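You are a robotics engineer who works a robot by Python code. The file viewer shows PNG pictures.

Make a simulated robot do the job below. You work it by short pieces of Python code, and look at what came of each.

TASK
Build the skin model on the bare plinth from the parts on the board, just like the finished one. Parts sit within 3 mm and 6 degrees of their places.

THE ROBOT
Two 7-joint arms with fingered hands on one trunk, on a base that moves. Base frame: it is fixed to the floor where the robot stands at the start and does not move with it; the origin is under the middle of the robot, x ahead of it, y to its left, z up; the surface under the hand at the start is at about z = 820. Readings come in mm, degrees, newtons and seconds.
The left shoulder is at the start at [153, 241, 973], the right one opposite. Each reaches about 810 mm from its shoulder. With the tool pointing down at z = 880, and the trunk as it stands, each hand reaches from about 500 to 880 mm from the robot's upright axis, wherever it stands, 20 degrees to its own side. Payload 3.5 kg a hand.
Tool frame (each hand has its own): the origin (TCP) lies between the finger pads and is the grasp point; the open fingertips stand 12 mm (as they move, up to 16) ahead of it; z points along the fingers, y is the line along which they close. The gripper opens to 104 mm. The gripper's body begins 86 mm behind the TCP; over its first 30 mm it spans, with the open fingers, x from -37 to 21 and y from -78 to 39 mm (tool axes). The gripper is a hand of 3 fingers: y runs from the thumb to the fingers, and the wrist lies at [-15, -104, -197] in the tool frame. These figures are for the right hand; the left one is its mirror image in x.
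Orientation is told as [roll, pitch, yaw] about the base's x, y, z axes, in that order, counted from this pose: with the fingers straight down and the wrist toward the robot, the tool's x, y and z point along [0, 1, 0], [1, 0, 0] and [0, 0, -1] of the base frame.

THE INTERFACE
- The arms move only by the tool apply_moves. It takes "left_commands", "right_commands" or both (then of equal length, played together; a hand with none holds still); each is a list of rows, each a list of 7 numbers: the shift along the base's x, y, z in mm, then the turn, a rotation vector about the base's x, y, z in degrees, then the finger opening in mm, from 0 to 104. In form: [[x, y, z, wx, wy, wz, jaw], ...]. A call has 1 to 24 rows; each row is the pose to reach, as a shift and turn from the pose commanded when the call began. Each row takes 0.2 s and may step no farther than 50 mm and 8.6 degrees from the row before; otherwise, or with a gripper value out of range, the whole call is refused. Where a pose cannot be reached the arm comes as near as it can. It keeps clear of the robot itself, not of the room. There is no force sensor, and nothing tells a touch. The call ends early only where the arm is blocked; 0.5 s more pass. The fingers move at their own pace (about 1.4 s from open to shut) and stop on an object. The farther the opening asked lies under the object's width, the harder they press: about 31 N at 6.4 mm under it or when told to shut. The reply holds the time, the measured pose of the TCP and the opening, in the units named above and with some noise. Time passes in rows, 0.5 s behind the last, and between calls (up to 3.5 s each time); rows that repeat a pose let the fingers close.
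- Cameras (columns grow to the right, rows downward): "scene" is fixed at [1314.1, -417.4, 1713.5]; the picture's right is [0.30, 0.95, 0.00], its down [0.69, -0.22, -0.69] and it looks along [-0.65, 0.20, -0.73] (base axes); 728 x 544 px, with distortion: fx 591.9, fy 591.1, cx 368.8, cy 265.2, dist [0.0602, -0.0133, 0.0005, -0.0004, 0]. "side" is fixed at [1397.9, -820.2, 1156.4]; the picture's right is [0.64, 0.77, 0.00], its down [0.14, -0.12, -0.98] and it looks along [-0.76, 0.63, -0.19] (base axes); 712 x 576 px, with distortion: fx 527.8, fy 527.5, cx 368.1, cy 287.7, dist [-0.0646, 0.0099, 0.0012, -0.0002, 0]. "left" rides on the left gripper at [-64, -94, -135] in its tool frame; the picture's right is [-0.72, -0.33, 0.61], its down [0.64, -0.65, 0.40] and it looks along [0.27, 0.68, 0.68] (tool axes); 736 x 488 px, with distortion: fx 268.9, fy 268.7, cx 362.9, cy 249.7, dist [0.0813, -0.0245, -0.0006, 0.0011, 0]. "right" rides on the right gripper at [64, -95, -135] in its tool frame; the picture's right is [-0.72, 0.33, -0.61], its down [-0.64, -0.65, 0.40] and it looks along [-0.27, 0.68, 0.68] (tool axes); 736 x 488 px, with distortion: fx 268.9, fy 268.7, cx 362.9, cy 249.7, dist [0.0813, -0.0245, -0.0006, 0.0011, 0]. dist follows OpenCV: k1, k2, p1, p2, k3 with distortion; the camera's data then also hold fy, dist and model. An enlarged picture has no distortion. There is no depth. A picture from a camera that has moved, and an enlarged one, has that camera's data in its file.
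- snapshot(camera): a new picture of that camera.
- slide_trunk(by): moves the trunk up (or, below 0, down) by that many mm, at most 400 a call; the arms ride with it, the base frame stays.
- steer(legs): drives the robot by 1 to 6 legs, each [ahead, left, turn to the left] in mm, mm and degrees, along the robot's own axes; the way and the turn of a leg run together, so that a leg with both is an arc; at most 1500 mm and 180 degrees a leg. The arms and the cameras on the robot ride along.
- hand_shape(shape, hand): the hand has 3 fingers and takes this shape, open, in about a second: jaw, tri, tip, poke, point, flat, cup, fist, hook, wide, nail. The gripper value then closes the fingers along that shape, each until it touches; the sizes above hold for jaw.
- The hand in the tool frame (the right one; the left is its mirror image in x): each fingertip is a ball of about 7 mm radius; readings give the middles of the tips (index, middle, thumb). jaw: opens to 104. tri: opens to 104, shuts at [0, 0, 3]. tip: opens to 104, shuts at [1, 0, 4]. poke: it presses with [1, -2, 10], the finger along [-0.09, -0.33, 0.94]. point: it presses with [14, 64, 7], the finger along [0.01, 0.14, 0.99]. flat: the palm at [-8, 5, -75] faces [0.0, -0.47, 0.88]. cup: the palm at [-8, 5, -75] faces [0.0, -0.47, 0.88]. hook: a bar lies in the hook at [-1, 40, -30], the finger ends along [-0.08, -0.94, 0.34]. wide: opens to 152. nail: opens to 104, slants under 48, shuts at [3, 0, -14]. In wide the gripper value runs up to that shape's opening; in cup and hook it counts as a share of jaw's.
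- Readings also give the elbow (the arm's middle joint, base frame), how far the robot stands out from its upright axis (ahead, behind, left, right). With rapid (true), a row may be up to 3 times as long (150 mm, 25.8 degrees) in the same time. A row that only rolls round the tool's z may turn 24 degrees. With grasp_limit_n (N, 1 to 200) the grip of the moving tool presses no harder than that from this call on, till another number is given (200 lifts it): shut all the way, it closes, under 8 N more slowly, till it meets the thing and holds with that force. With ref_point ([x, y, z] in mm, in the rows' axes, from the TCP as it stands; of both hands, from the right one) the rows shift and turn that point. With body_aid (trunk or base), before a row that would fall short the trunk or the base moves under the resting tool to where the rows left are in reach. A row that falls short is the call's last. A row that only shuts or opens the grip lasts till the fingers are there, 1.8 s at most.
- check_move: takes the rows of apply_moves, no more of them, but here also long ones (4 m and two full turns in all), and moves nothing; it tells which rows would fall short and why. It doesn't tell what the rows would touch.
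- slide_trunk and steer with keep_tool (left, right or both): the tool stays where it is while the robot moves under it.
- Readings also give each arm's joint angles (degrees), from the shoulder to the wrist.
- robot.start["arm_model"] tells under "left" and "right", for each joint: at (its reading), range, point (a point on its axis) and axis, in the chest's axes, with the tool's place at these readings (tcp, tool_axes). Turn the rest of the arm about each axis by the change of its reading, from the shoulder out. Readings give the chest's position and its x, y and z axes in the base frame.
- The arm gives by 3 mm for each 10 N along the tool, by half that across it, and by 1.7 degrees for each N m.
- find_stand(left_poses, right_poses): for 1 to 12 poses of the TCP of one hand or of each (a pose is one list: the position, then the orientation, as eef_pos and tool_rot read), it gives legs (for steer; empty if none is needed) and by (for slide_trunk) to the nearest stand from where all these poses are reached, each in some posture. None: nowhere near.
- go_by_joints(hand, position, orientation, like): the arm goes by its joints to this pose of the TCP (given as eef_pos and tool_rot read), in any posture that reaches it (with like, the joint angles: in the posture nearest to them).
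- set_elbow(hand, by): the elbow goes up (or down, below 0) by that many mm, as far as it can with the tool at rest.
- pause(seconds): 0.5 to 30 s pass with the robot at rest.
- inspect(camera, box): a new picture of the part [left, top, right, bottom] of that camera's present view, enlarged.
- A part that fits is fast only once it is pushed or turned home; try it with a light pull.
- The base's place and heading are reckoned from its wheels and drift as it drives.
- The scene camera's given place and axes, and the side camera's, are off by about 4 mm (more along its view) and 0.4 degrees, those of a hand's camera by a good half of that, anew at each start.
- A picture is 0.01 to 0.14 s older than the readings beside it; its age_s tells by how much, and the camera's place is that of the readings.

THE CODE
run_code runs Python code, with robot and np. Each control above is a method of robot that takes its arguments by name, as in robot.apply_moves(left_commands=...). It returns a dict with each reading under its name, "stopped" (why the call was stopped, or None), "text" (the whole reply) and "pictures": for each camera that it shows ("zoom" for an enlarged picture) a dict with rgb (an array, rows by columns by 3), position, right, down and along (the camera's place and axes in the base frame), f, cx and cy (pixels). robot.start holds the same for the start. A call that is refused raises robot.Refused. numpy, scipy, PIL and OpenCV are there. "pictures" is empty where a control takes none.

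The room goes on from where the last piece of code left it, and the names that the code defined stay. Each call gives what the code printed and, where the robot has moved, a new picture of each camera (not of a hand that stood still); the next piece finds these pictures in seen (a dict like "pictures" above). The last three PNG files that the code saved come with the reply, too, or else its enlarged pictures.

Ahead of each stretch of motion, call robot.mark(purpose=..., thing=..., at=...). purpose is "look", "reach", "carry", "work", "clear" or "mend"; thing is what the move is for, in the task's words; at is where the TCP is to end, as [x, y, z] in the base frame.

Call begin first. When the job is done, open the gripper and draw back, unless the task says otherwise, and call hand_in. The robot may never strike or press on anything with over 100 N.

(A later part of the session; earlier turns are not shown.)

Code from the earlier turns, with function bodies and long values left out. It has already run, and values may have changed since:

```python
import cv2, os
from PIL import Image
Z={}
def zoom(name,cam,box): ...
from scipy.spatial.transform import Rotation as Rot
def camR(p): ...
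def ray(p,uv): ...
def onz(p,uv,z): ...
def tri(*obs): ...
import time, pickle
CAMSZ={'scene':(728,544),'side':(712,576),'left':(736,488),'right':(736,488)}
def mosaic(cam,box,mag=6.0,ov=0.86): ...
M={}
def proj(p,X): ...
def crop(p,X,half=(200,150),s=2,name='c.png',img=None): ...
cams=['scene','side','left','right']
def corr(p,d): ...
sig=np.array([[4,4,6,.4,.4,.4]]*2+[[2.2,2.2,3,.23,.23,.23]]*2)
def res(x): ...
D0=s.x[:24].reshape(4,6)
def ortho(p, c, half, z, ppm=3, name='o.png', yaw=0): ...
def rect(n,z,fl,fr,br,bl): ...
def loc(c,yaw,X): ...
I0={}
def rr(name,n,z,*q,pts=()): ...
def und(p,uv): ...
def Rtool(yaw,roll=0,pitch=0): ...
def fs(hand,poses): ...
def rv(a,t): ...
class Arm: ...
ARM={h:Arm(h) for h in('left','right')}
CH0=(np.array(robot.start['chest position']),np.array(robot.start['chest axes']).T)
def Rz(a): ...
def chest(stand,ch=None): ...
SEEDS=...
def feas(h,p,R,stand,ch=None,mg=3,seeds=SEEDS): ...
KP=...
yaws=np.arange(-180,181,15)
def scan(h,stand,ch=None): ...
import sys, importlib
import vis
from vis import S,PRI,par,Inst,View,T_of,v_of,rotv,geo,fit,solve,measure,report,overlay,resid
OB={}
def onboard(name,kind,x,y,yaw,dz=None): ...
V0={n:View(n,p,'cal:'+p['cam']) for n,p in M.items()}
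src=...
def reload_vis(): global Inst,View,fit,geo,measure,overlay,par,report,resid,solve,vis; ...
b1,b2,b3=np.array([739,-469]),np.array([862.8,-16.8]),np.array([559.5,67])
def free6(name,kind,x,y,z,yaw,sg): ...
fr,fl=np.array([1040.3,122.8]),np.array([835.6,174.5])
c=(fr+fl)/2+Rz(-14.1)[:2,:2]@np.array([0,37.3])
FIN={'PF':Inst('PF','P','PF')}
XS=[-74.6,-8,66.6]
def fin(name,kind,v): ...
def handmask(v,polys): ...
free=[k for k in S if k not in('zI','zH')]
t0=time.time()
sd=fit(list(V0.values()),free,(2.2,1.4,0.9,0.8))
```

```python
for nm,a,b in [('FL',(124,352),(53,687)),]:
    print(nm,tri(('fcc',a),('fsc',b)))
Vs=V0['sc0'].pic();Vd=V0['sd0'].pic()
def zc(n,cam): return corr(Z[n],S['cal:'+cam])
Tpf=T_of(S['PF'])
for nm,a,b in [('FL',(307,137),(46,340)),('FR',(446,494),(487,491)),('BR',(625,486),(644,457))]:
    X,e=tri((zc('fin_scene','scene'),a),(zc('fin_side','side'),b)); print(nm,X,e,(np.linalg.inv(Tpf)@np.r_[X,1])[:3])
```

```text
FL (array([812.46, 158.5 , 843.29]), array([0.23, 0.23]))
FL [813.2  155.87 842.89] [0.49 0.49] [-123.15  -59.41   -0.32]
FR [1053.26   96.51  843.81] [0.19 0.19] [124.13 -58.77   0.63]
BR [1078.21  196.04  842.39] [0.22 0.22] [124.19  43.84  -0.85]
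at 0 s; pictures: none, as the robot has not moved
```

```python
S['PF'][:3]=(Tpf@[0,-7.3,0,1])[:3]; PRI['PF'][0][:]=S['PF']; PRI['PF'][0][3:5]=0
for k in S:
    if k.startswith('f:'): S[k][1]+=7.3; PRI[k][0][1]+=7.3
for i in range(3): S['f:F%d'%(i+1)][:]=[XS[i],0,0.3]
FIN['PF'].skip=('pin',)
for i in range(3): FIN['fE%d'%(i+1)].skip=()
sd=fit(list(V0.values()),free,(1.4,0.9,0.8))
report(V0.values())
for k in free:
    if k[0] in 'fdcP': print(k,S[k],sd[k])
overlay(V0['sc0'],[940,160,890],(420,520),1.4,'ov.png'); overlay(V0['l0'],[560,220,845],(420,330),1.8,'ov2.png')
```

```text
sc0 F1:66/0.07 F2:55/0.05 F3:67/0.06 D1:63/0.06 D2:70/0.10 D3:68/0.05 E1:55/0.05 E2:45/0.04 E3:45/0.04 Ip:25/0.08 Ia:35/0.09 Iy:25/0.08 Ib:35/0.14 Ic:35/0.08 It:25/0.07 H1:16/0.04 H2:16/0.17 H3:16/0.08 Vb:36/0.11 Vr:51/0.05 PL:88/0.08 BD:92/0.06 PF:39/0.41 fF1:26/0.14 fD1:15/0.10 fE1:44/0.13 fH1:10/0.02 fF2:24/0.06 fD2:17/0.09 fE2:45/0.07 fH2:10/0.03 fF3:44/0.10 fD3:37/0.11 fE3:51/0.03 fH3:10/0.05 fVb:56/0.03 fVr:50/0.13
sd0 F1:54/0.09 F2:47/0.07 F3:49/0.12 D1:81/0.09 D2:86/0.11 D3:62/0.10 E1:50/0.12 E2:17/0.12 E3:10/0.06 Ip:22/0.07 Ia:22/0.08 Iy:15/0.02 Ib:23/0.09 Ic:22/0.09 It:15/0.04 H1:14/0.05 H2:14/0.05 H3:14/0.02 Vb:64/0.07 Vr:56/0.08 PL:79/0.07 BD:66/0.05 PF:36/0.21 fF1:36/0.23 fD1:17/0.22 fE1:41/0.18 fH1:8/0.05 fF2:28/0.13 fD2:17/0.10 fE2:42/0.15 fH2:8/0.02 fF3:51/0.14 fD3:37/0.10 fE3:50/0.13 fH3:8/0.04 fVb:50/0.14 fVr:52/0.03
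r0 F1:69/0.06 F2:61/0.04 F3:69/0.09 D1:86/0.12 D2:64/0.08 D3:81/0.09 E1:46/0.03 E2:53/0.03 E3:53/0.12 Ip:19/0.07 Ia:35/0.15 Iy:9/0.03 Ib:35/0.06 Ic:26/0.08 It:17/0.11 H1:17/0.11 H2:4/0.38 H3:8/0.15 Vb:36/0.39 Vr:28/0.45 PL:2/0.16 BD:78/0.04
l0 F1:44/0.10 F3:67/0.12 D1:8/0.05 D3:81/0.06 E1:38/0.06 E3:53/0.06 Iy:6/0.08 Ib:27/0.05 Ic:25/0.04 It:18/0.06 H1:16/0.09 H2:4/0.13 H3:13/0.04 Vb:20/0.14 Vr:19/0.10 PL:94/0.06 BD:54/0.06
cal:scene [-0.24 -2.4   0.35  0.07 -0.03  0.08] [1.27 0.55 1.78 0.01 0.07 0.07]
cal:side [-1.5  -6.   -1.79  0.04 -0.08 -0.14] [1.69 0.42 1.71 0.01 0.09 0.02]
cal:left [2.03 0.8  3.35 0.17 0.25 0.01] [0.85 0.61 0.84 0.06 0.04 0.06]
cal:right [-1.91  0.69  0.77  0.12 -0.18  0.07] [0.68 0.63 0.88 0.06 0.04 0.06]
dL [62.01 69.94 77.72] [0.1  0.12 0.13]
dF [59.81 33.51 19.06  3.93 17.02 21.21 25.22] [0.1  0.06 0.05 0.03 0.06 0.22 0.1 ]
dFh [  5.82 -15.35 -24.55  10.39 -12.63  -2.54  21.68] [0.05 0.05 0.06 0.1  0.08 0.1  0.09]
dD [ 39.67  47.65  14.99  23.08  -1.88 -17.3   17.99   6.29] [0.07 0.08 0.03 0.06 0.02 1.   0.1  0.13]
dE [39.89 15.62 15.   -9.43  4.62] [0.07 0.03 0.04 0.04 0.02]
dI [21.82 13.77 50.    0.89  4.2  -0.03] [0.04 0.08 1.   0.06 0.04 0.07]
dP [249.65 103.6   19.48   1.25] [0.41 0.18 0.12 0.12]
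dPin [ 12.     3.85 -91.7  -57.76 -28.99  13.07  41.88  91.82] [0.07 0.04 0.18 0.16 0.14 0.12 0.14 0.2 ]
dB [470.01 315.11  14.  ] [0.76 0.51 3.  ]
dV [200.     3.92   2.39  64.02  88.01  28.    18.  ] [1.   0.01 0.02 0.11 0.15 0.1  0.1 ]
dH [ 3.35 70.   30.    2.27  8.  ] [0.01 0.1  0.1  0.34 0.1 ]
PL [559.56 222.94 842.69  -0.    -0.01  77.2 ] [0.93 0.9  0.39 0.01 0.02 0.1 ]
PF [945.66 177.33 843.28   0.04  -0.03 -14.04] [0.97 0.95 0.39 0.02 0.01 0.1 ]
f:F1 [-74.46   0.61   0.58] [0.17 0.12 0.1 ]
f:D1 [-74.43  10.55  34.91] [0.37 0.33 0.16]
f:E1 [-74.33  10.74  82.64] [0.16 0.12 0.16]
f:H1 [-90.38   1.6  144.37] [0.33 0.29 0.42]
f:F2 [-8.12  0.73  0.31] [0.11 0.12 0.1 ]
f:D2 [-7.99 10.78 34.87] [0.14 0.15 0.14]
f:E2 [-8.02 10.77 82.61] [0.1  0.11 0.16]
f:H2 [  6.61   1.46 144.6 ] [0.28 0.31 0.41]
f:F3 [66.57  0.57  0.59] [0.14 0.11 0.1 ]
f:D3 [66.55 10.68 34.95] [0.14 0.13 0.13]
f:E3 [66.6  10.61 82.77] [0.14 0.11 0.16]
f:H3 [ 81.39   1.48 144.61] [0.29 0.34 0.42]
f:Vb [ -0.33 -14.89  53.78] [0.1  0.11 0.12]
f:Vr [ -0.24 -24.02  43.69] [0.11 0.11 0.11]
at 0 s; pictures: ov.png, ov2.png
```

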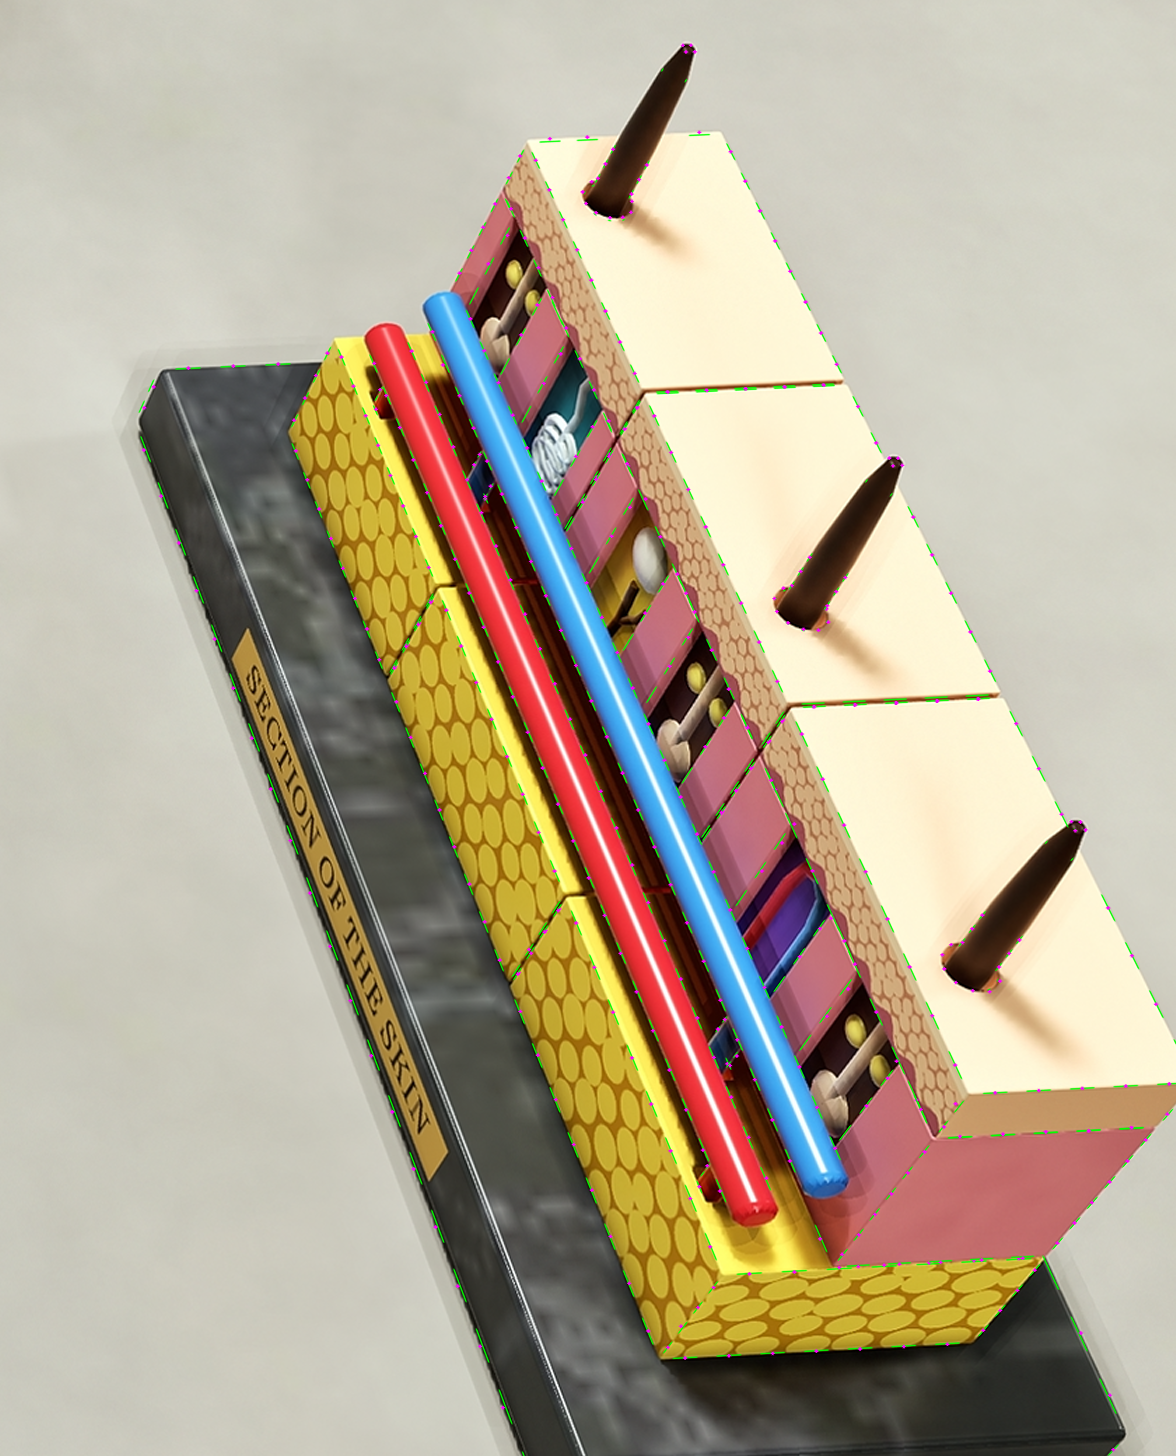

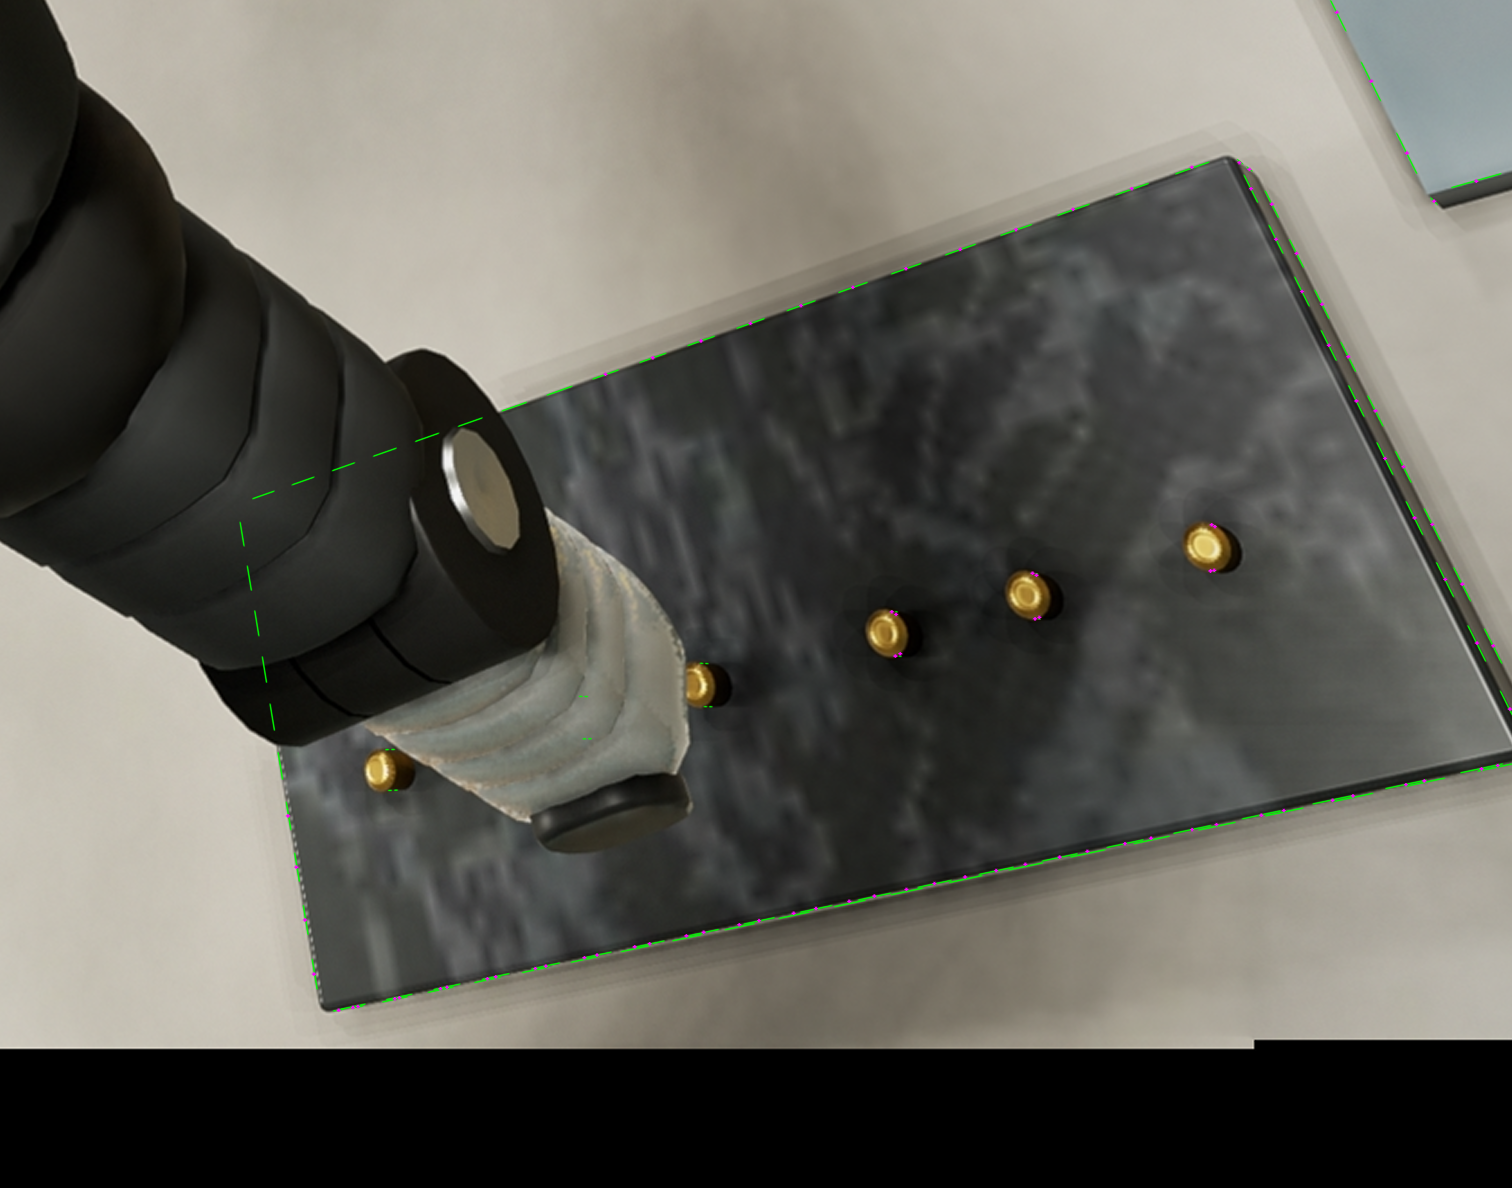

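```python
zoom('hs','side',[215,105,335,210]); zoom('hc','scene',[215,10,365,170]); zoom('hl','side',[385,85,505,205])
```

```text
hs (577, 712, 3) {'position': array([1397.9, -820.2, 1156.4]), 'right': array([0.64, 0.77, 0.  ]), 'down': array([ 0.14, -0.12, -0.98]), 'along': array([-0.76,  0.63, -0.19]), 'f': 2831.9, 'cx': 861.4, 'cy': 995.2, 'age_s': 0.048}
hc (543, 728, 3) {'position': array([1314.1, -417.4, 1713.5]), 'right': array([0.3 , 0.95, 0.  ]), 'down': array([ 0.69, -0.22, -0.69]), 'along': array([-0.65,  0.2 , -0.73]), 'f': 2030.7, 'cx': 632.7, 'cy': 868.1, 'age_s': 0.031}
hl (577, 712, 3) {'position': array([1397.9, -820.2, 1156.4]), 'right': array([0.64, 0.77, 0.  ]), 'down': array([ 0.14, -0.12, -0.98]), 'along': array([-0.76,  0.63, -0.19]), 'f': 2474.4, 'cx': -9.6, 'cy': 965.9, 'age_s': 0.048}
at 0 s; pictures: hs.png, hc.png, hl.png
```

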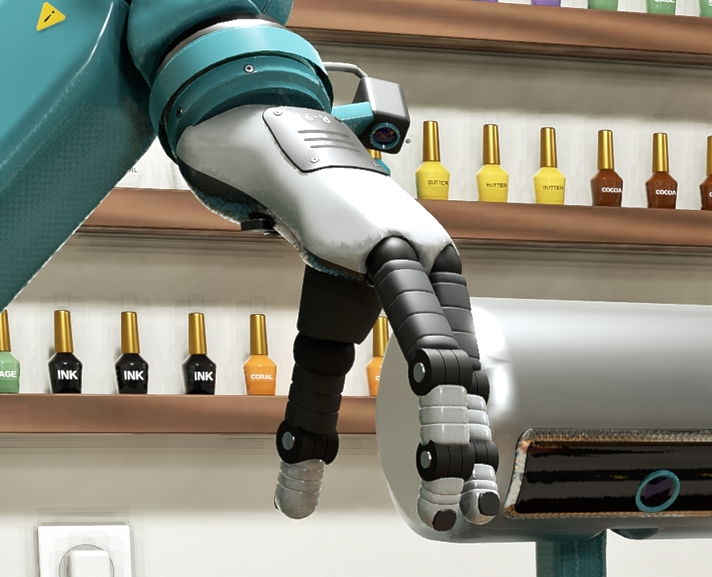

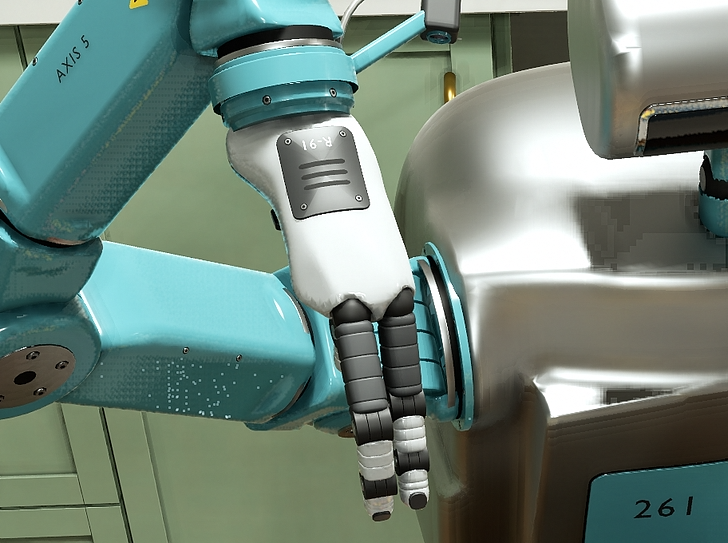

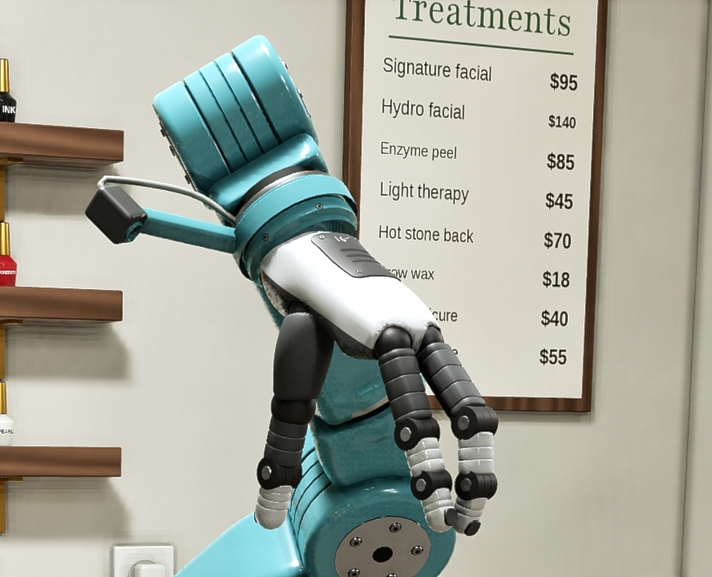

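```python
XS=[-74.6,-8.0,66.6]
def Tpl(): return T_of(S['PL'])
def plw(x,y,z): return (Tpl()@[x,y,z,1])[:3]
PY=S['PL'][5]-90
def bpos(n,dz): 
    v=S['b:'+n]; return np.array([v[0],v[1],S['zb'][0]+dz])
def byaw(n): return S['b:'+n][-1]-90
JOBS={ # pick pos, pick yaw, place pos, place yaw
'F1':(bpos('F1',24),byaw('F1')+360,plw(XS[0],0,24),PY),
'F2':(bpos('F2',24),byaw('F2'),plw(XS[1],0,24),PY),
'F3':(bpos('F3',24),byaw('F3'),plw(XS[2],0,24),PY),
'Vr':(bpos('Vr',14),byaw('Vr'),plw(0,-24.6,46),PY),
'D3':(bpos('D3',40),byaw('D3')+90,plw(XS[2],10,74),PY+90),
'D2':(bpos('D2',40),byaw('D2'),plw(XS[1],10,74),PY),
'D1':(bpos('D1',40),byaw('D1'),plw(XS[0],10,74),PY),
'Ip':(bpos('Ip',40),byaw('Ip'),plw(XS[2]+15,0,90),PY),
'E1a':(bpos('E1',12),byaw('E1')+90,plw(XS[0],10,94),PY+90),
'E1b':(bpos('E1',12),byaw('E1')+270,plw(XS[0],10,94),PY-90),
'E1c':(bpos('E1',12),byaw('E1')+180,plw(XS[0],10,94),PY+180),
'E1d':(bpos('E1',12),byaw('E1')+360,plw(XS[0],10,94),PY),
'E2':(bpos('E2',12),byaw('E2')+360,plw(XS[1],10,94),PY),
'E3':(bpos('E3',12),byaw('E3'),plw(XS[2],10,94),PY),
'H3':(bpos('H3',45),10,plw(XS[2]+15,0,130),10)}
R0=robot.start
def chk(stand,wps,lpark=(0,260,0)):
    p0=np.array(R0['right_eef_pos']); rows=[]; last=0
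    for p,y in wps:
        pl=Rz(-stand[2])@(np.array(p)-[stand[0],stand[1],0]); yl=y-stand[2]
        rows.append([*map(float,pl-p0),0,0,float(yl),60])
    return robot.check_move(right_commands=rows,left_commands=[[*lpark,0,0,0,100]]*len(rows))
up=np.array([0,0,1.])
def jobwps(j,h=80):
    a,ya,b,yb=JOBS[j]
    return [(a+up*h,ya),(a,ya),(a+up*h,ya),((a+b)/2+up*h,(ya+yb)/2),(b+up*60,yb),(b,yb),(b+up*60,yb)]
def scanjobs(stand,jobs=JOBS):
    print('STAND',stand)
    for j in jobs:
        t=chk(stand,[((stand[0]+520,stand[1]-250,1000),0)]+jobwps(j))['text']
        t=[l for l in t.split('\n') if 'fingertips' not in l]
        print('  ',j,' | '.join(t)[:230])
t0=time.time(); scanjobs((60,120,10)); print(time.time()-t0)
```

```text
STAND (60, 120, 10)
   F1 every row is in reach
   F2 every row is in reach
   F3 every row is in reach
   Vr every row is in reach
   D3 every row is in reach
   D2 right hand would fall short: row 2, 3, 4, 5, 6 (row 2: joint 1, 6 at its end (1 is at the shoulder); short by 196.0 mm and 78.0 degrees; another posture of the arm reaches the last pose; with body_aid the robot looks for a place f
   D1 right hand would fall short: row 2, 3, 4, 5 (row 2: joint 1, 6 at its end (1 is at the shoulder); short by 89.0 mm and 64.0 degrees; another posture of the arm reaches the last pose; with body_aid the robot looks for a place from 
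   Ip every row is in reach
   E1a every row is in reach
   E1b right hand would fall short: row 6, 8 (row 6: joint 1, 6 at its end (1 is at the shoulder); short by 9.0 mm and 4.0 degrees; the last pose is in reach with the trunk moved by 50.0 mm; with body_aid the robot looks for a place from
   E1c every row is in reach
   E1d right hand would fall short: row 2, 3, 4, 5 (row 2: joint 3, 5, 6 at its end (1 is at the shoulder); short by 40.0 mm and 34.0 degrees; another posture of the arm reaches the last pose; with body_aid the robot looks for a place fr
   E2 right hand would fall short: row 2, 3, 4, 5 (row 2: joint 1, 6 at its end (1 is at the shoulder); short by 39.0 mm and 22.0 degrees; another posture of the arm reaches the last pose; with body_aid the robot looks for a place from 
   E3 every row is in reach
   H3 every row is in reach
6.272448539733887
at 0 s; pictures: scene, side
```

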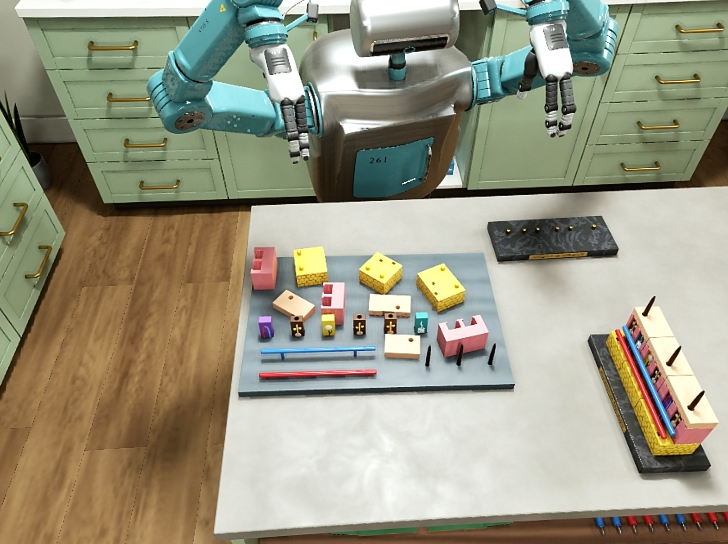

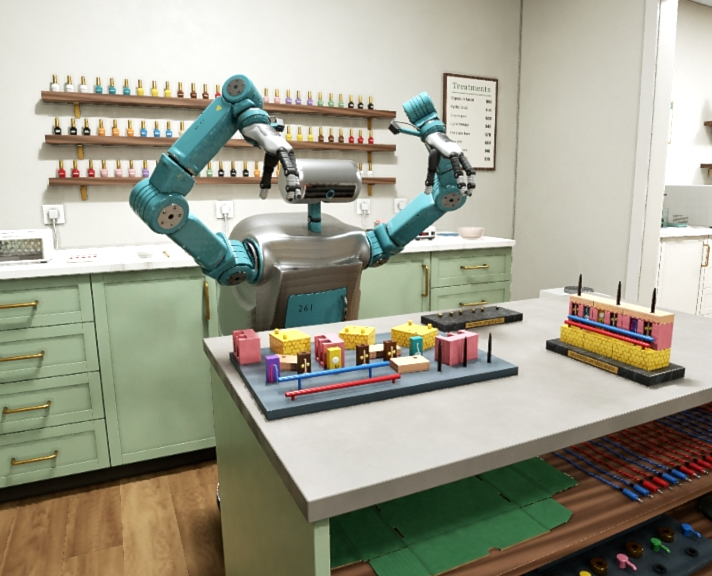

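```python
JOBS['D2b']=(bpos('D2',40),byaw('D2')+180,plw(XS[1],10,74),PY+180)
JOBS['D1b']=(bpos('D1',40),byaw('D1')+180,plw(XS[0],10,74),PY+180)
JOBS['D1c']=(bpos('D1',40),byaw('D1')+90,plw(XS[0],10,74),PY+90)
JOBS['D2c']=(bpos('D2',40),byaw('D2')+90,plw(XS[1],10,74),PY+90)
JOBS['D3b']=(bpos('D3',40),byaw('D3')+180,plw(XS[2],10,74),PY+180)
JOBS['E2b']=(bpos('E2',12),byaw('E2')+270,plw(XS[1],10,94),PY-90)
JOBS['F3b']=(bpos('F3',24),byaw('F3')+90,plw(XS[2],0,24),PY+90)
import re
def summ(stand,jobs):
    out=[]
    for j in jobs:
        t=chk(stand,[((stand[0]+520,stand[1]-250,1000),0)]+jobwps(j))['text']
        if 'every row' in t: out.append(j+':ok')
        else:
            m=re.search(r'fall short: row ([\d, ]+) \(.*?short by ([\d.]+)',t)
            out.append(j+':'+(m.group(1).replace(', ','')+'/'+str(int(float(m.group(2)))) if m else t[:80]))
    print(np.round(stand),' '.join(out))
e=np.array([np.cos(np.radians(75.6)),np.sin(np.radians(75.6))]); nrm=np.array([e[1],-e[0]])
jl=['F1','F2','F3','F3b','Vr','D3','D3b','D2','D2b','D1b','Ip','E1a','E1c','E2','E2b','E3','H3']
for h in (0,10,20):
    for s_ in (40,100,160,220):
        xy=e*s_+nrm*25; summ((xy[0],xy[1],h),jl)
```

```text
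[34. 33.  0.] F1:ok F2:678/7 F3:678/144 F3b:ok Vr:678/21 D3:2345678/39 D3b:678/165 D2:2345678/65 D2b:678/85 D1b:678/43 Ip:678/112 E1a:2345/16 E1c:678/43 E2:678/12 E2b:678/129 E3:678/99 H3:678/134
[49. 91.  0.] F1:ok F2:ok F3:678/39 F3b:ok Vr:ok D3:2345/16 D3b:678/109 D2:2345/103 D2b:678/44 D1b:ok Ip:678/49 E1a:4/9 E1c:8/5 E2:24/7 E2b:678/88 E3:678/34 H3:678/23
[ 64. 149.   0.] F1:ok F2:ok F3:ok F3b:ok Vr:ok D3:ok D3b:678/54 D2:2345/141 D2b:ok D1b:ok Ip:ok E1a:ok E1c:ok E2:2345/29 E2b:678/53 E3:ok H3:ok
[ 79. 207.   0.] F1:ok F2:ok F3:ok F3b:ok Vr:ok D3:ok D3b:ok D2:2345/181 D2b:2345/35 D1b:ok Ip:ok E1a:ok E1c:ok E2:2345/56 E2b:68/19 E3:ok H3:ok
[34. 33. 10.] F1:ok F2:ok F3:678/21 F3b:ok Vr:ok D3:24/9 D3b:678/103 D2:2345/124 D2b:678/36 D1b:ok Ip:678/43 E1a:ok E1c:ok E2:ok E2b:678/89 E3:678/29 H3:678/18
[49. 91. 10.] F1:ok F2:ok F3:ok F3b:ok Vr:ok D3:ok D3b:678/46 D2:2345/170 D2b:ok D1b:ok Ip:ok E1a:ok E1c:ok E2:24/18 E2b:678/51 E3:ok H3:ok
[ 64. 149.  10.] F1:ok F2:ok F3:ok F3b:ok Vr:ok D3:ok D3b:ok D2:23456/218 D2b:ok D1b:ok Ip:ok E1a:ok E1c:ok E2:2345/56 E2b:68/21 E3:ok H3:ok
[ 79. 207.  10.] F1:24/8 F2:678/42 F3:ok F3b:ok Vr:ok D3:ok D3b:ok D2:23456/267 D2b:678/54 D1b:ok Ip:ok E1a:ok E1c:ok E2:2345/98 E2b:68/10 E3:ok H3:ok
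[34. 33. 20.] F1:ok F2:ok F3:2/137 F3b:ok Vr:ok D3:ok D3b:678/45 D2:2678/169 D2b:ok D1b:ok Ip:ok E1a:2/175 E1c:ok E2:2678/37 E2b:678/53 E3:ok H3:ok
[49. 91. 20.] F1:ok F2:ok F3:23/115 F3b:ok Vr:ok D3:ok D3b:ok D2:678/145 D2b:ok D1b:ok Ip:ok E1a:23/165 E1c:ok E2:678/71 E2b:568/31 E3:ok H3:ok
[ 64. 149.  20.] F1:ok F2:678/210 F3:2345/83 F3b:ok Vr:ok D3:2/149 D3b:ok D2:678/70 D2b:678/26 D1b:ok Ip:ok E1a:2345/171 E1c:ok E2:24678/27 E2b:678/143 E3:ok H3:ok
[ 79. 207.  20.] F1:678/101 F2:678/204 F3:2345/66 F3b:ok Vr:ok D3:23/147 D3b:ok D2:ok D2b:24/10 D1b:ok Ip:678/73 E1a:2345/194 E1c:ok E2:2345/61 E2b:678/103 E3:ok H3:ok
at 0 s; pictures: scene, side
```

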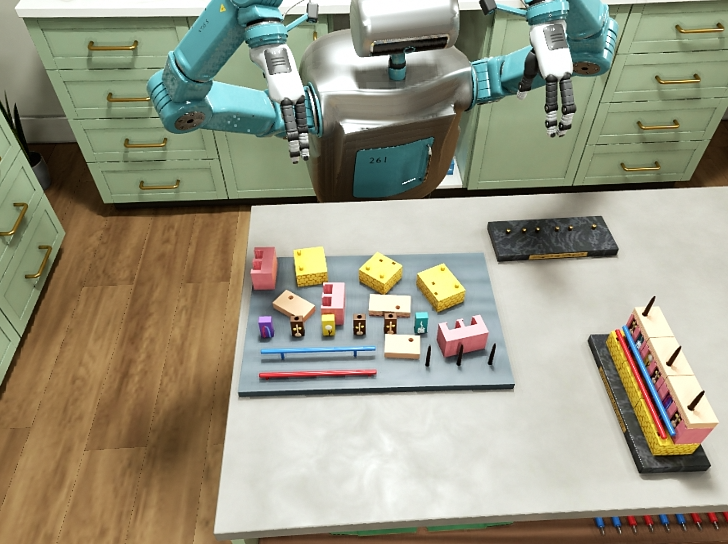

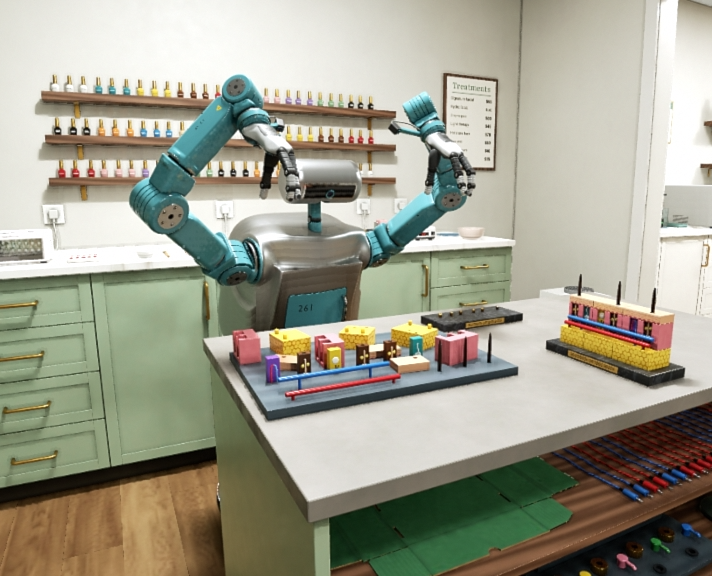

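```python
pa=zoom('ta','scene',[290,100,480,215]); pb=zoom('tb','side',[240,245,380,345])
jl=['F1','F2','F3','F3b','Vr','D3','D3b','D2b','D1b','Ip','E1a','E1c','E2','E3','H3']
for h,s_,d in [(8,90,45),(8,115,45),(12,80,45),(12,105,45),(5,120,45),(10,95,35),(10,70,45)]:
    xy=e*s_+nrm*d; summ((xy[0],xy[1],h),jl)
```

```text
ta (543, 728, 3) {'position': array([1314.1, -417.4, 1713.5]), 'right': array([0.3 , 0.95, 0.  ]), 'down': array([ 0.69, -0.22, -0.69]), 'along': array([-0.65,  0.2 , -0.73]), 'f': 2271.6, 'cx': 302.0, 'cy': 683.7, 'age_s': 0.031}
tb (577, 712, 3) {'position': array([1397.9, -820.2, 1156.4]), 'right': array([0.64, 0.77, 0.  ]), 'down': array([ 0.14, -0.12, -0.98]), 'along': array([-0.76,  0.63, -0.19]), 'f': 2672.4, 'cx': 651.4, 'cy': 251.7, 'age_s': 0.048}
[66. 76.  8.] F1:ok F2:ok F3:ok F3b:ok Vr:ok D3:ok D3b:678/54 D2b:ok D1b:ok Ip:68/7 E1a:ok E1c:ok E2:24/6 E3:ok H3:ok
[ 72. 100.   8.] F1:ok F2:ok F3:ok F3b:ok Vr:ok D3:ok D3b:678/31 D2b:ok D1b:ok Ip:ok E1a:ok E1c:ok E2:245/21 E3:ok H3:ok
[63. 66. 12.] F1:ok F2:ok F3:ok F3b:ok Vr:ok D3:ok D3b:678/41 D2b:ok D1b:ok Ip:ok E1a:ok E1c:ok E2:2345/25 E3:ok H3:ok
[70. 91. 12.] F1:ok F2:ok F3:ok F3b:ok Vr:ok D3:ok D3b:678/18 D2b:ok D1b:ok Ip:ok E1a:ok E1c:ok E2:2345/38 E3:ok H3:ok
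[ 73. 105.   5.] F1:ok F2:ok F3:ok F3b:ok Vr:ok D3:ok D3b:678/44 D2b:ok D1b:ok Ip:ok E1a:ok E1c:ok E2:24/12 E3:ok H3:ok
[58. 83. 10.] F1:ok F2:ok F3:ok F3b:ok Vr:ok D3:ok D3b:678/44 D2b:ok D1b:ok Ip:ok E1a:ok E1c:ok E2:24/18 E3:ok H3:ok
[61. 57. 10.] F1:ok F2:ok F3:ok F3b:ok Vr:ok D3:ok D3b:678/60 D2b:ok D1b:ok Ip:678/13 E1a:ok E1c:ok E2:24/7 E3:ok H3:ok
at 0 s; pictures: scene, side, ta.png, tb.png
```

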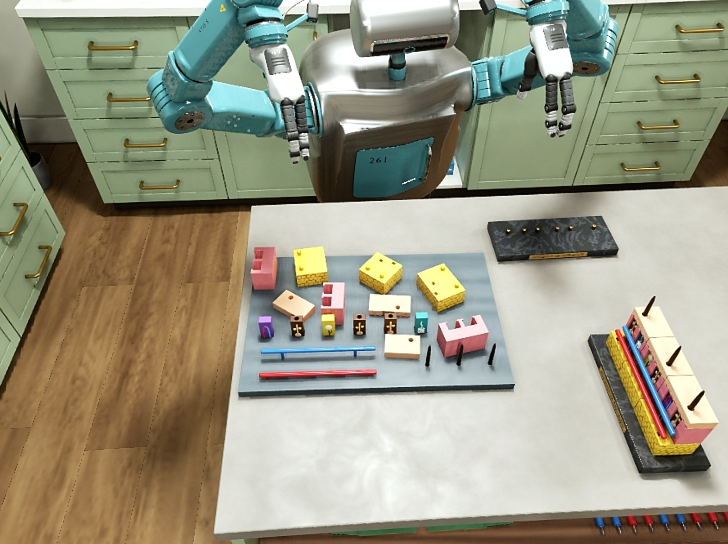

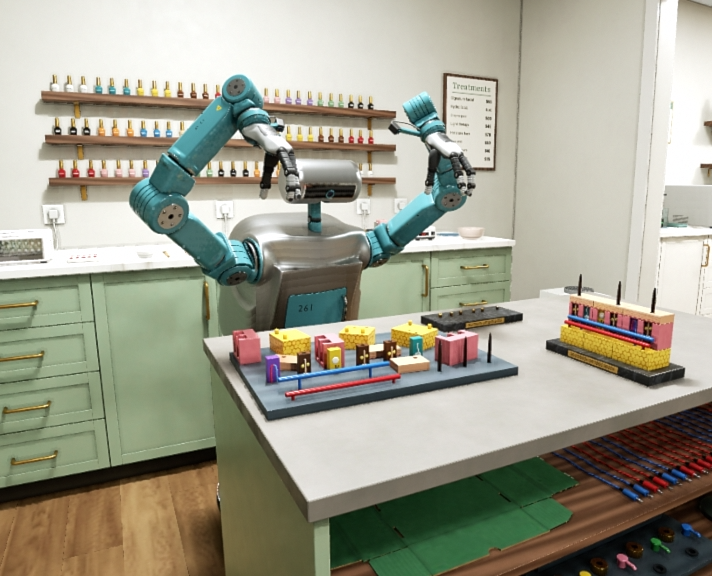

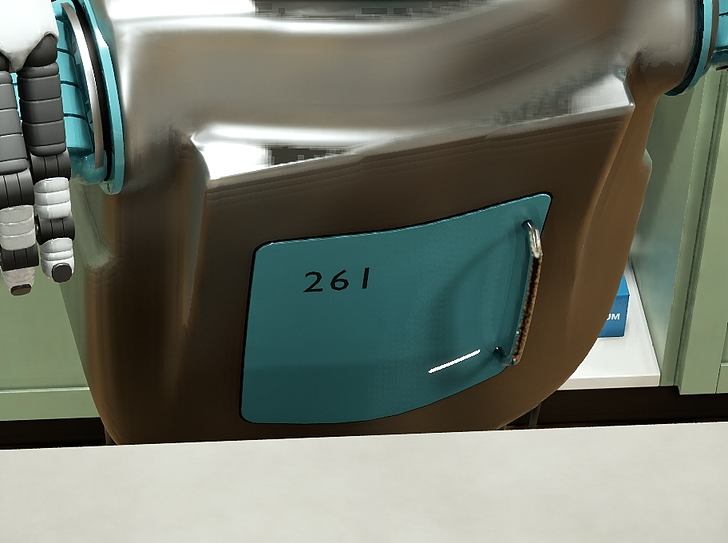

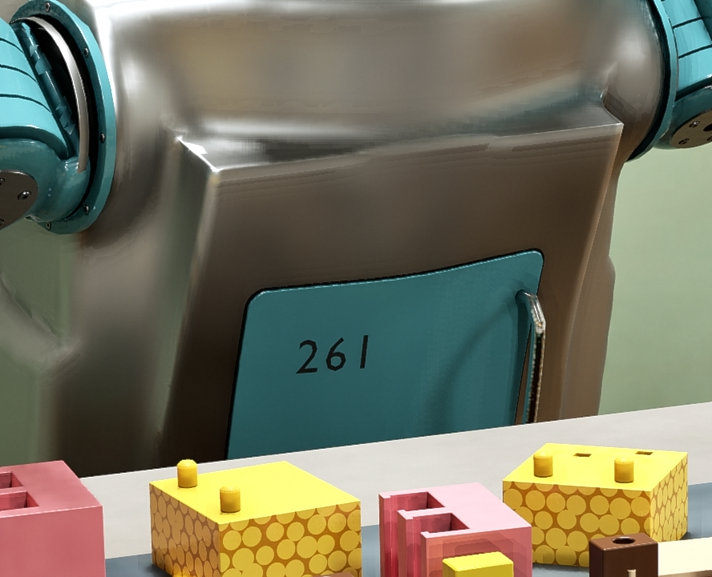

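```python
A_=corr(Z['ta'],S['cal:scene']);B_=corr(Z['tb'],S['cal:side'])
for a,b in [((208,185),(216,175)),((635,106),(622,125)),((258,247),(253,293)),((550,196),(542,252)),((342,281),(336,354)),((538,255),(543,330))]:
    X,er=tri((A_,a),(B_,b)); print(X,er,'to edge',(np.array([383.3,141.2])-X[:2])@nrm)
# left hand parking candidates: camera view on the plinth
LC=np.array([-64,-94,-135.]); LAX=np.array([[-0.72,-0.33,0.61],[0.64,-0.65,0.40],[0.27,0.68,0.68]])
def lview(p,rpy):
    R=Rtool(rpy[2],rpy[0],rpy[1]); c=np.array(p)+R@LC; out=[]
    for X in [plw(-105,-30,34),plw(105,-30,34),plw(105,30,34),plw(-105,30,34),plw(-90,0,190),plw(82,0,190),plw(0,0,80)]:
        y=LAX@(R.T@(X-c)); out.append((363+269*y[0]/y[2],250+269*y[1]/y[2]))
    return c,np.round(out).astype(int).tolist()
stand=(66,98,7)
for p,rpy in [((560,480,1020),(0,0,-60)),((520,470,1020),(0,0,-30)),((600,500,1000),(0,0,-90)),((480,480,1020),(0,0,-20)),((640,480,1020),(0,0,-70))]:
    c,uv=lview(p,rpy); q=feas('left',p,Rtool(rpy[2],rpy[0],rpy[1]),stand)
    print(p,rpy,'cam in plinth frame',(np.linalg.inv(Tpl())@np.r_[c,1])[:3],uv,q)
```

```text
[ 227.72 -135.89  948.26] [0.84 0.84] to edge 81.7840671521608
[222.65 134.7  947.9 ] [0.05 0.05] to edge 153.98692547835472
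[199.64 -98.71 877.51] [0.17 0.17] to edge 118.23143908638545
[198.95  94.63 875.39] [0.27 0.27] to edge 166.97523782411722
[191.8  -41.8  834.22] [0.72 0.72] to edge 139.97326905381337
[201.7   90.62 831.32] [1.54 1.54] to edge 163.31523835824058
(560, 480, 1020) (0, 0, -60) cam in plinth frame [276.24 167.29 312.36] [[434, 109], [409, 222], [451, 217], [471, 94], [397, 6], [360, 120], [427, 133]] [ 113.06   54.54  -38.84   84.38  108.13 -110.06  -24.85]
(520, 470, 1020) (0, 0, -30) cam in plinth frame [198.79 201.97 312.37] [[542, 66], [441, 201], [480, 217], [597, 63], [537, -90], [407, 91], [502, 109]] [ 110.18   64.05  -34.09  106.89  101.34 -105.25   10.06]
(600, 500, 1000) (0, 0, -90) cam in plinth frame [356.6  105.13 292.34] [[351, 150], [371, 231], [407, 208], [377, 129], [299, 71], [302, 133], [356, 156]] [ 134.41   47.01  -82.18   54.31  128.96 -112.    -71.04]
(480, 480, 1020) (0, 0, -20) cam in plinth frame [181.31 235.75 312.37] [[571, 48], [444, 181], [476, 200], [626, 50], [576, -123], [413, 70], [515, 93]] [ 109.44   71.06  -30.41  115.23  103.04 -106.64   20.99]
(640, 480, 1020) (0, 0, -70) cam in plinth frame [312.82  83.17 312.34] [[442, 101], [444, 208], [495, 194], [481, 80], [411, -11], [404, 85], [451, 115]] [ 123.46   39.82  -51.16   53.23  103.46 -112.    -49.03]
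at 0 s; pictures: none, as the robot has not moved
```

```python
src=src.replace("""    def __init__(v,name,p,cal,noise=None):
        v.name=name;v.p=p;v.R0=camR(p);v.c0=np.array(p['position'],float);v.deps=[cal]+([noise] if noise else []);v.m={};v.insts=[];v.occ=[];v.caps=[];v.w=1.0;v.mask=None
    def cam(v):
        d=sum(S[n] for n in v.deps); return rotv(d[3:])@v.R0, v.c0+v.R0.T@d[:3]
""","""    def __init__(v,name,p,cal,noise=None,base=None):
        v.name=name;v.p=p;v.R0=camR(p);v.c0=np.array(p['position'],float);v.loc=[cal]+([noise] if noise else []);v.base=base;v.deps=v.loc+([base] if base else []);v.m={};v.insts=[];v.occ=[];v.caps=[];v.w=1.0;v.mask=None
    def cam(v):
        d=sum(S[n] for n in v.loc); R=rotv(d[3:])@v.R0; c=v.c0+v.R0.T@d[:3]
        if v.base: B=Tbase(v.base); R=R@B[:3,:3].T; c=B[:3,:3]@c+B[:3,3]
        return R,c
""")+'''
PIV=np.array([600.,0,870])
def Tbase(k):
    T=T_of(S[k]);T[:3,3]+=PIV-T[:3,:3]@PIV;return T
'''
reload_vis(); View=vis.View; Inst=vis.Inst; Tbase=vis.Tbase
def show(r,h=('right',)):
    for a in h: print(a,r[a+'_eef_pos'],r[a+'_tool_rot'],'w',r[a+'_grip_width'],'tips',r[a+'_fingertips'],'q',r[a+'_joint angles'],'elbow',r[a+'_elbow'])
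    print('t',r['time_s'],'stopped',r['stopped'],'base',r['robot x, y, heading'],'chest',r['chest position'])
robot.mark(purpose='reach',thing='long fat block',at=[636,-57,864])
RD=robot.steer(legs=[[72,92,7]])
print(RD['text'])
```

```text
time_s: 1.7
left_eef_pos: [601.9, 280.9, 1153.5]
left_tool_rot: [0.0, 0.1, 7.0]
left_grip_width: 103.9
left_shape: jaw
left_fingertips: [[-5.9, 57.6, 3.5], [11.0, 59.5, 4.2], [-0.2, -58.9, 1.8]]
left_joint angles: [147.8, 20.8, -63.5, 76.4, 82.4, -115.2, 53.7]
left_elbow: [405.1, 462.1, 1153.8]
right_eef_pos: [586.4, -132.6, 1147.5]
right_tool_rot: [0.0, -0.1, 7.0]
right_grip_width: 103.6
right_shape: jaw
right_fingertips: [[7.1, 57.9, 2.4], [-10.7, 59.0, 3.8], [-0.3, -58.5, 1.7]]
right_joint angles: [156.2, 51.0, -70.2, 92.7, 96.4, -115.2, 43.9]
right_elbow: [417.8, -325.5, 1130.1]
trunk travel left (down, up): [-75.0, 679.0]
robot x, y, heading: [64.5, 95.5, 6.9]
stands out: [630.0, 240.0, 400.0, 530.0]
chest position: [200.6, 110.8, 981.2]
chest axes: [[0.9213, 0.1129, -0.372], [-0.1215, 0.9926, 0.0002], [0.3693, 0.0451, 0.9282]]
at 2 s; pictures: scene, right, left, side
```

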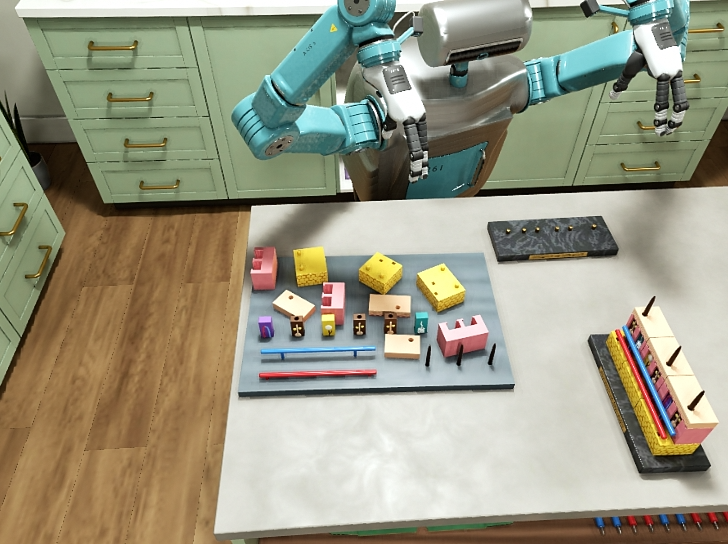

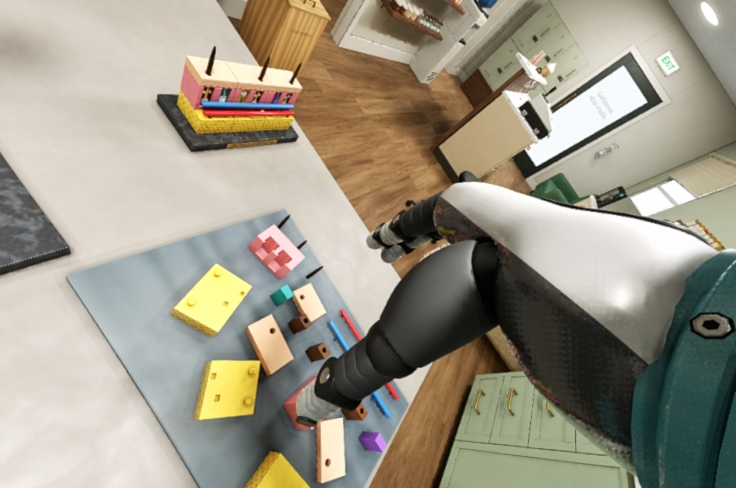

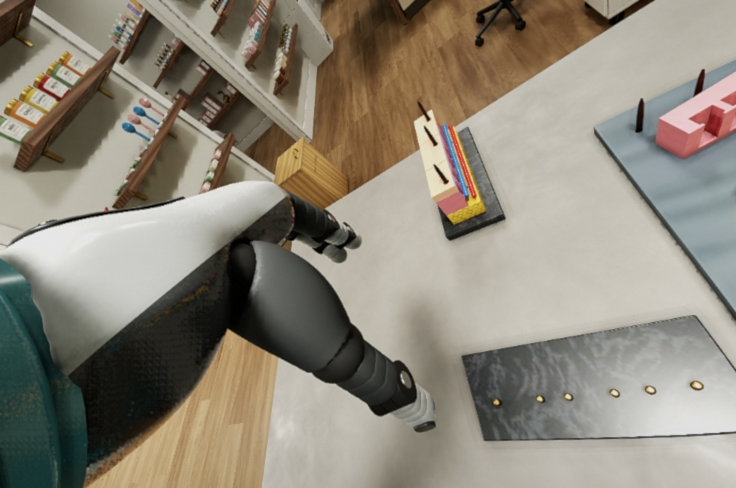

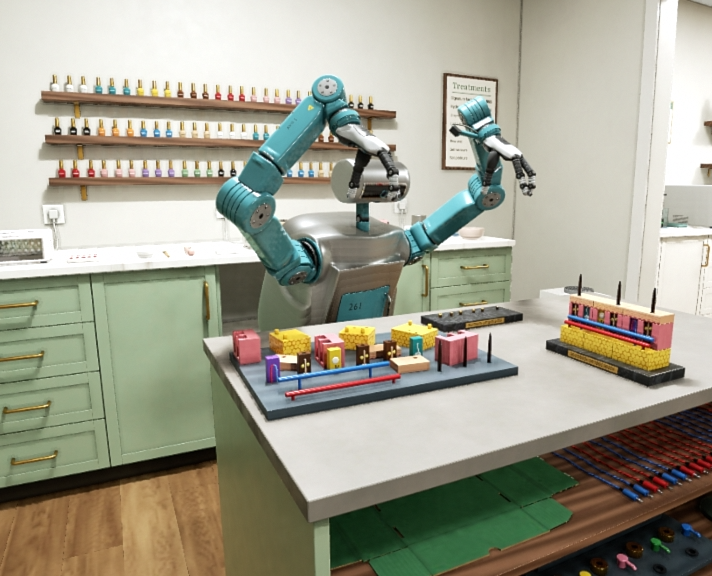

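```python
def Tread(r,h='right'):
    T=np.eye(4); ro=r[h+'_tool_rot']; T[:3,:3]=Rtool(ro[2],ro[0],ro[1]); T[:3,3]=r[h+'_eef_pos']; return T
def handcaps(T,tips,h='right',grow=0):
    sx=1 if h=='right' else -1; tips=np.array(tips,float); caps=[]
    def W(p): return T[:3,:3]@np.array(p,float)+T[:3,3]
    for tip,base in ((tips[0],(11*sx,31,-86)),(tips[1],(-14*sx,31,-88))):
        base=np.array(base,float); d=np.linalg.norm(base-tip); u=(base-tip)/d; o=np.array([0,-u[2],u[1]]); b=np.sqrt(max(4,49**2-(d/2)**2))
        dip=tip+u*d*.2+o*b*.7; pip=tip+u*d*.5+o*b
        caps+=[(W(tip),W(dip),7.5+grow),(W(dip),W(pip),10+grow),(W(pip),W(base),11.5+grow)]
    tip=tips[2]; base=np.array([-2*sx,-36,-97.]); d=np.linalg.norm(base-tip); u=(base-tip)/d; o=-np.array([0,-u[2],u[1]]); b=np.sqrt(max(1,51**2-(d/2)**2))
    ip=tip+u*d*.22+o*b*.6; mcp=tip+u*d*.54+o*b*.8
    caps+=[(W(tip),W(ip),8+grow),(W(ip),W(mcp),11+grow),(W(mcp),W(base),15+grow)]
    caps+=[(W((-2*sx,18,-97)),W((-10*sx,-45,-140)),27+grow),(W((-12*sx,-55,-150)),W((-15*sx,-104,-197)),42+grow),(W((64*sx,-100,-142)),W((68*sx,-112,-155)),0.1)]
    return caps
def rawbox(cam,Xs,Tcam,pad=6):
    # box in the camera's ordinary picture round world points
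    p0=robot.start['pictures'][cam]; R,c=Tcam; Y=(np.array(Xs)-c)@R.T; Y=Y[Y[:,2]>10]
    K=np.array([[p0['f'],0,p0['cx']],[0,p0['fy'],p0['cy']],[0,0,1]])
    n=(Y[:,:2]/Y[:,2:]).clip(-1.35,1.35)
    uv=cv2.projectPoints(np.c_[n,np.ones(len(n))],np.zeros(3),np.zeros(3),K,p0['dist'])[0][:,0]
    W,H=CAMSZ[cam]; lo=np.maximum(uv.min(0)-pad,0); hi=np.minimum(uv.max(0)+pad,[W,H])
    return [lo[0],lo[1],hi[0],hi[1]]
par('base1',np.zeros(6),[6,6,.3,.03,.03,.6]); BASE='base1'
NV=[0]; ALLV=list(V0.values())
def handview(cam,box,mag,rd):
    p=mosaic(cam,box,mag); NV[0]+=1; k='n:%d'%NV[0]; par(k,np.zeros(6),[.8,.8,.8,.08,.08,.08])
    v=View(cam[0]+str(NV[0]),p,'cal:'+cam,k,BASE); v.rd=rd; return v
def Ttool(v):
    # tool pose in the world from a fitted hand-camera view
    h=v.p['cam']; Tr=Tread(v.rd,h)
    Tc0=np.eye(4);Tc0[:3,:3]=v.R0.T;Tc0[:3,3]=v.c0
    d=S['cal:'+h]; Tcal=np.eye(4);Tcal[:3,:3]=rotv(d[3:]).T;Tcal[:3,3]=d[:3]
    R,c=v.cam(); Tc=np.eye(4);Tc[:3,:3]=R.T;Tc[:3,3]=c
    return Tc@np.linalg.inv(TCAM[h]@Tcal)
TCAM={}
for h in('left','right'):
    Ts=[]
    for rd,p in ((robot.start,robot.start['pictures'][h]),(RD,seen[h])):
        Tc=np.eye(4);Tc[:3,:3]=camR(p).T;Tc[:3,3]=p['position']; Ts.append(np.linalg.inv(Tread(rd,h))@Tc)
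    print(Ts[0][:3],Ts[1][:3]); TCAM[h]=Ts[0]
vr=handview('right',[0,40,400,488],4,RD); vl=handview('left',[400,40,736,460],4,RD)
for v in (vr,vl):
    v.insts=list(OB.values())+list(FIN.values()); h=v.p['cam']; v.caps=handcaps(Tread(RD,h),RD[h+'_fingertips'],h,2)
def drawcaps(v,im,x0=0,y0=0,s=1):
    for A,B,r in v.caps:
        for X in np.linspace(A,B,4):
            u,z=v.proj(X[None]); 
            if z[0]>r: cv2.circle(im,tuple(((u[0]-[x0,y0])*s).astype(int).tolist()),int(r*v.p['f']/z[0]*s),(255,0,0),1)
    return im
Image.fromarray(drawcaps(vr,overlay(vr,None,s=1,name=None))).save('ov.png'); overlay(vl,None,s=1,name='ov2.png');
```

```text
[[  -0.72    0.64    0.27  -65.  ]
 [  -0.33   -0.65    0.68  -93.76]
 [   0.61    0.4     0.68 -135.46]] [[  -0.72    0.64    0.27  -64.72]
 [  -0.33   -0.65    0.68  -94.32]
 [   0.61    0.4     0.68 -134.74]]
[[  -0.72   -0.64   -0.27   63.  ]
 [   0.33   -0.65    0.68  -95.5 ]
 [  -0.61    0.4     0.68 -133.9 ]] [[  -0.72   -0.64   -0.27   64.19]
 [   0.33   -0.65    0.68  -95.05]
 [  -0.61    0.4     0.68 -135.77]]
at 2 s; pictures: ov.png, ov2.png
```

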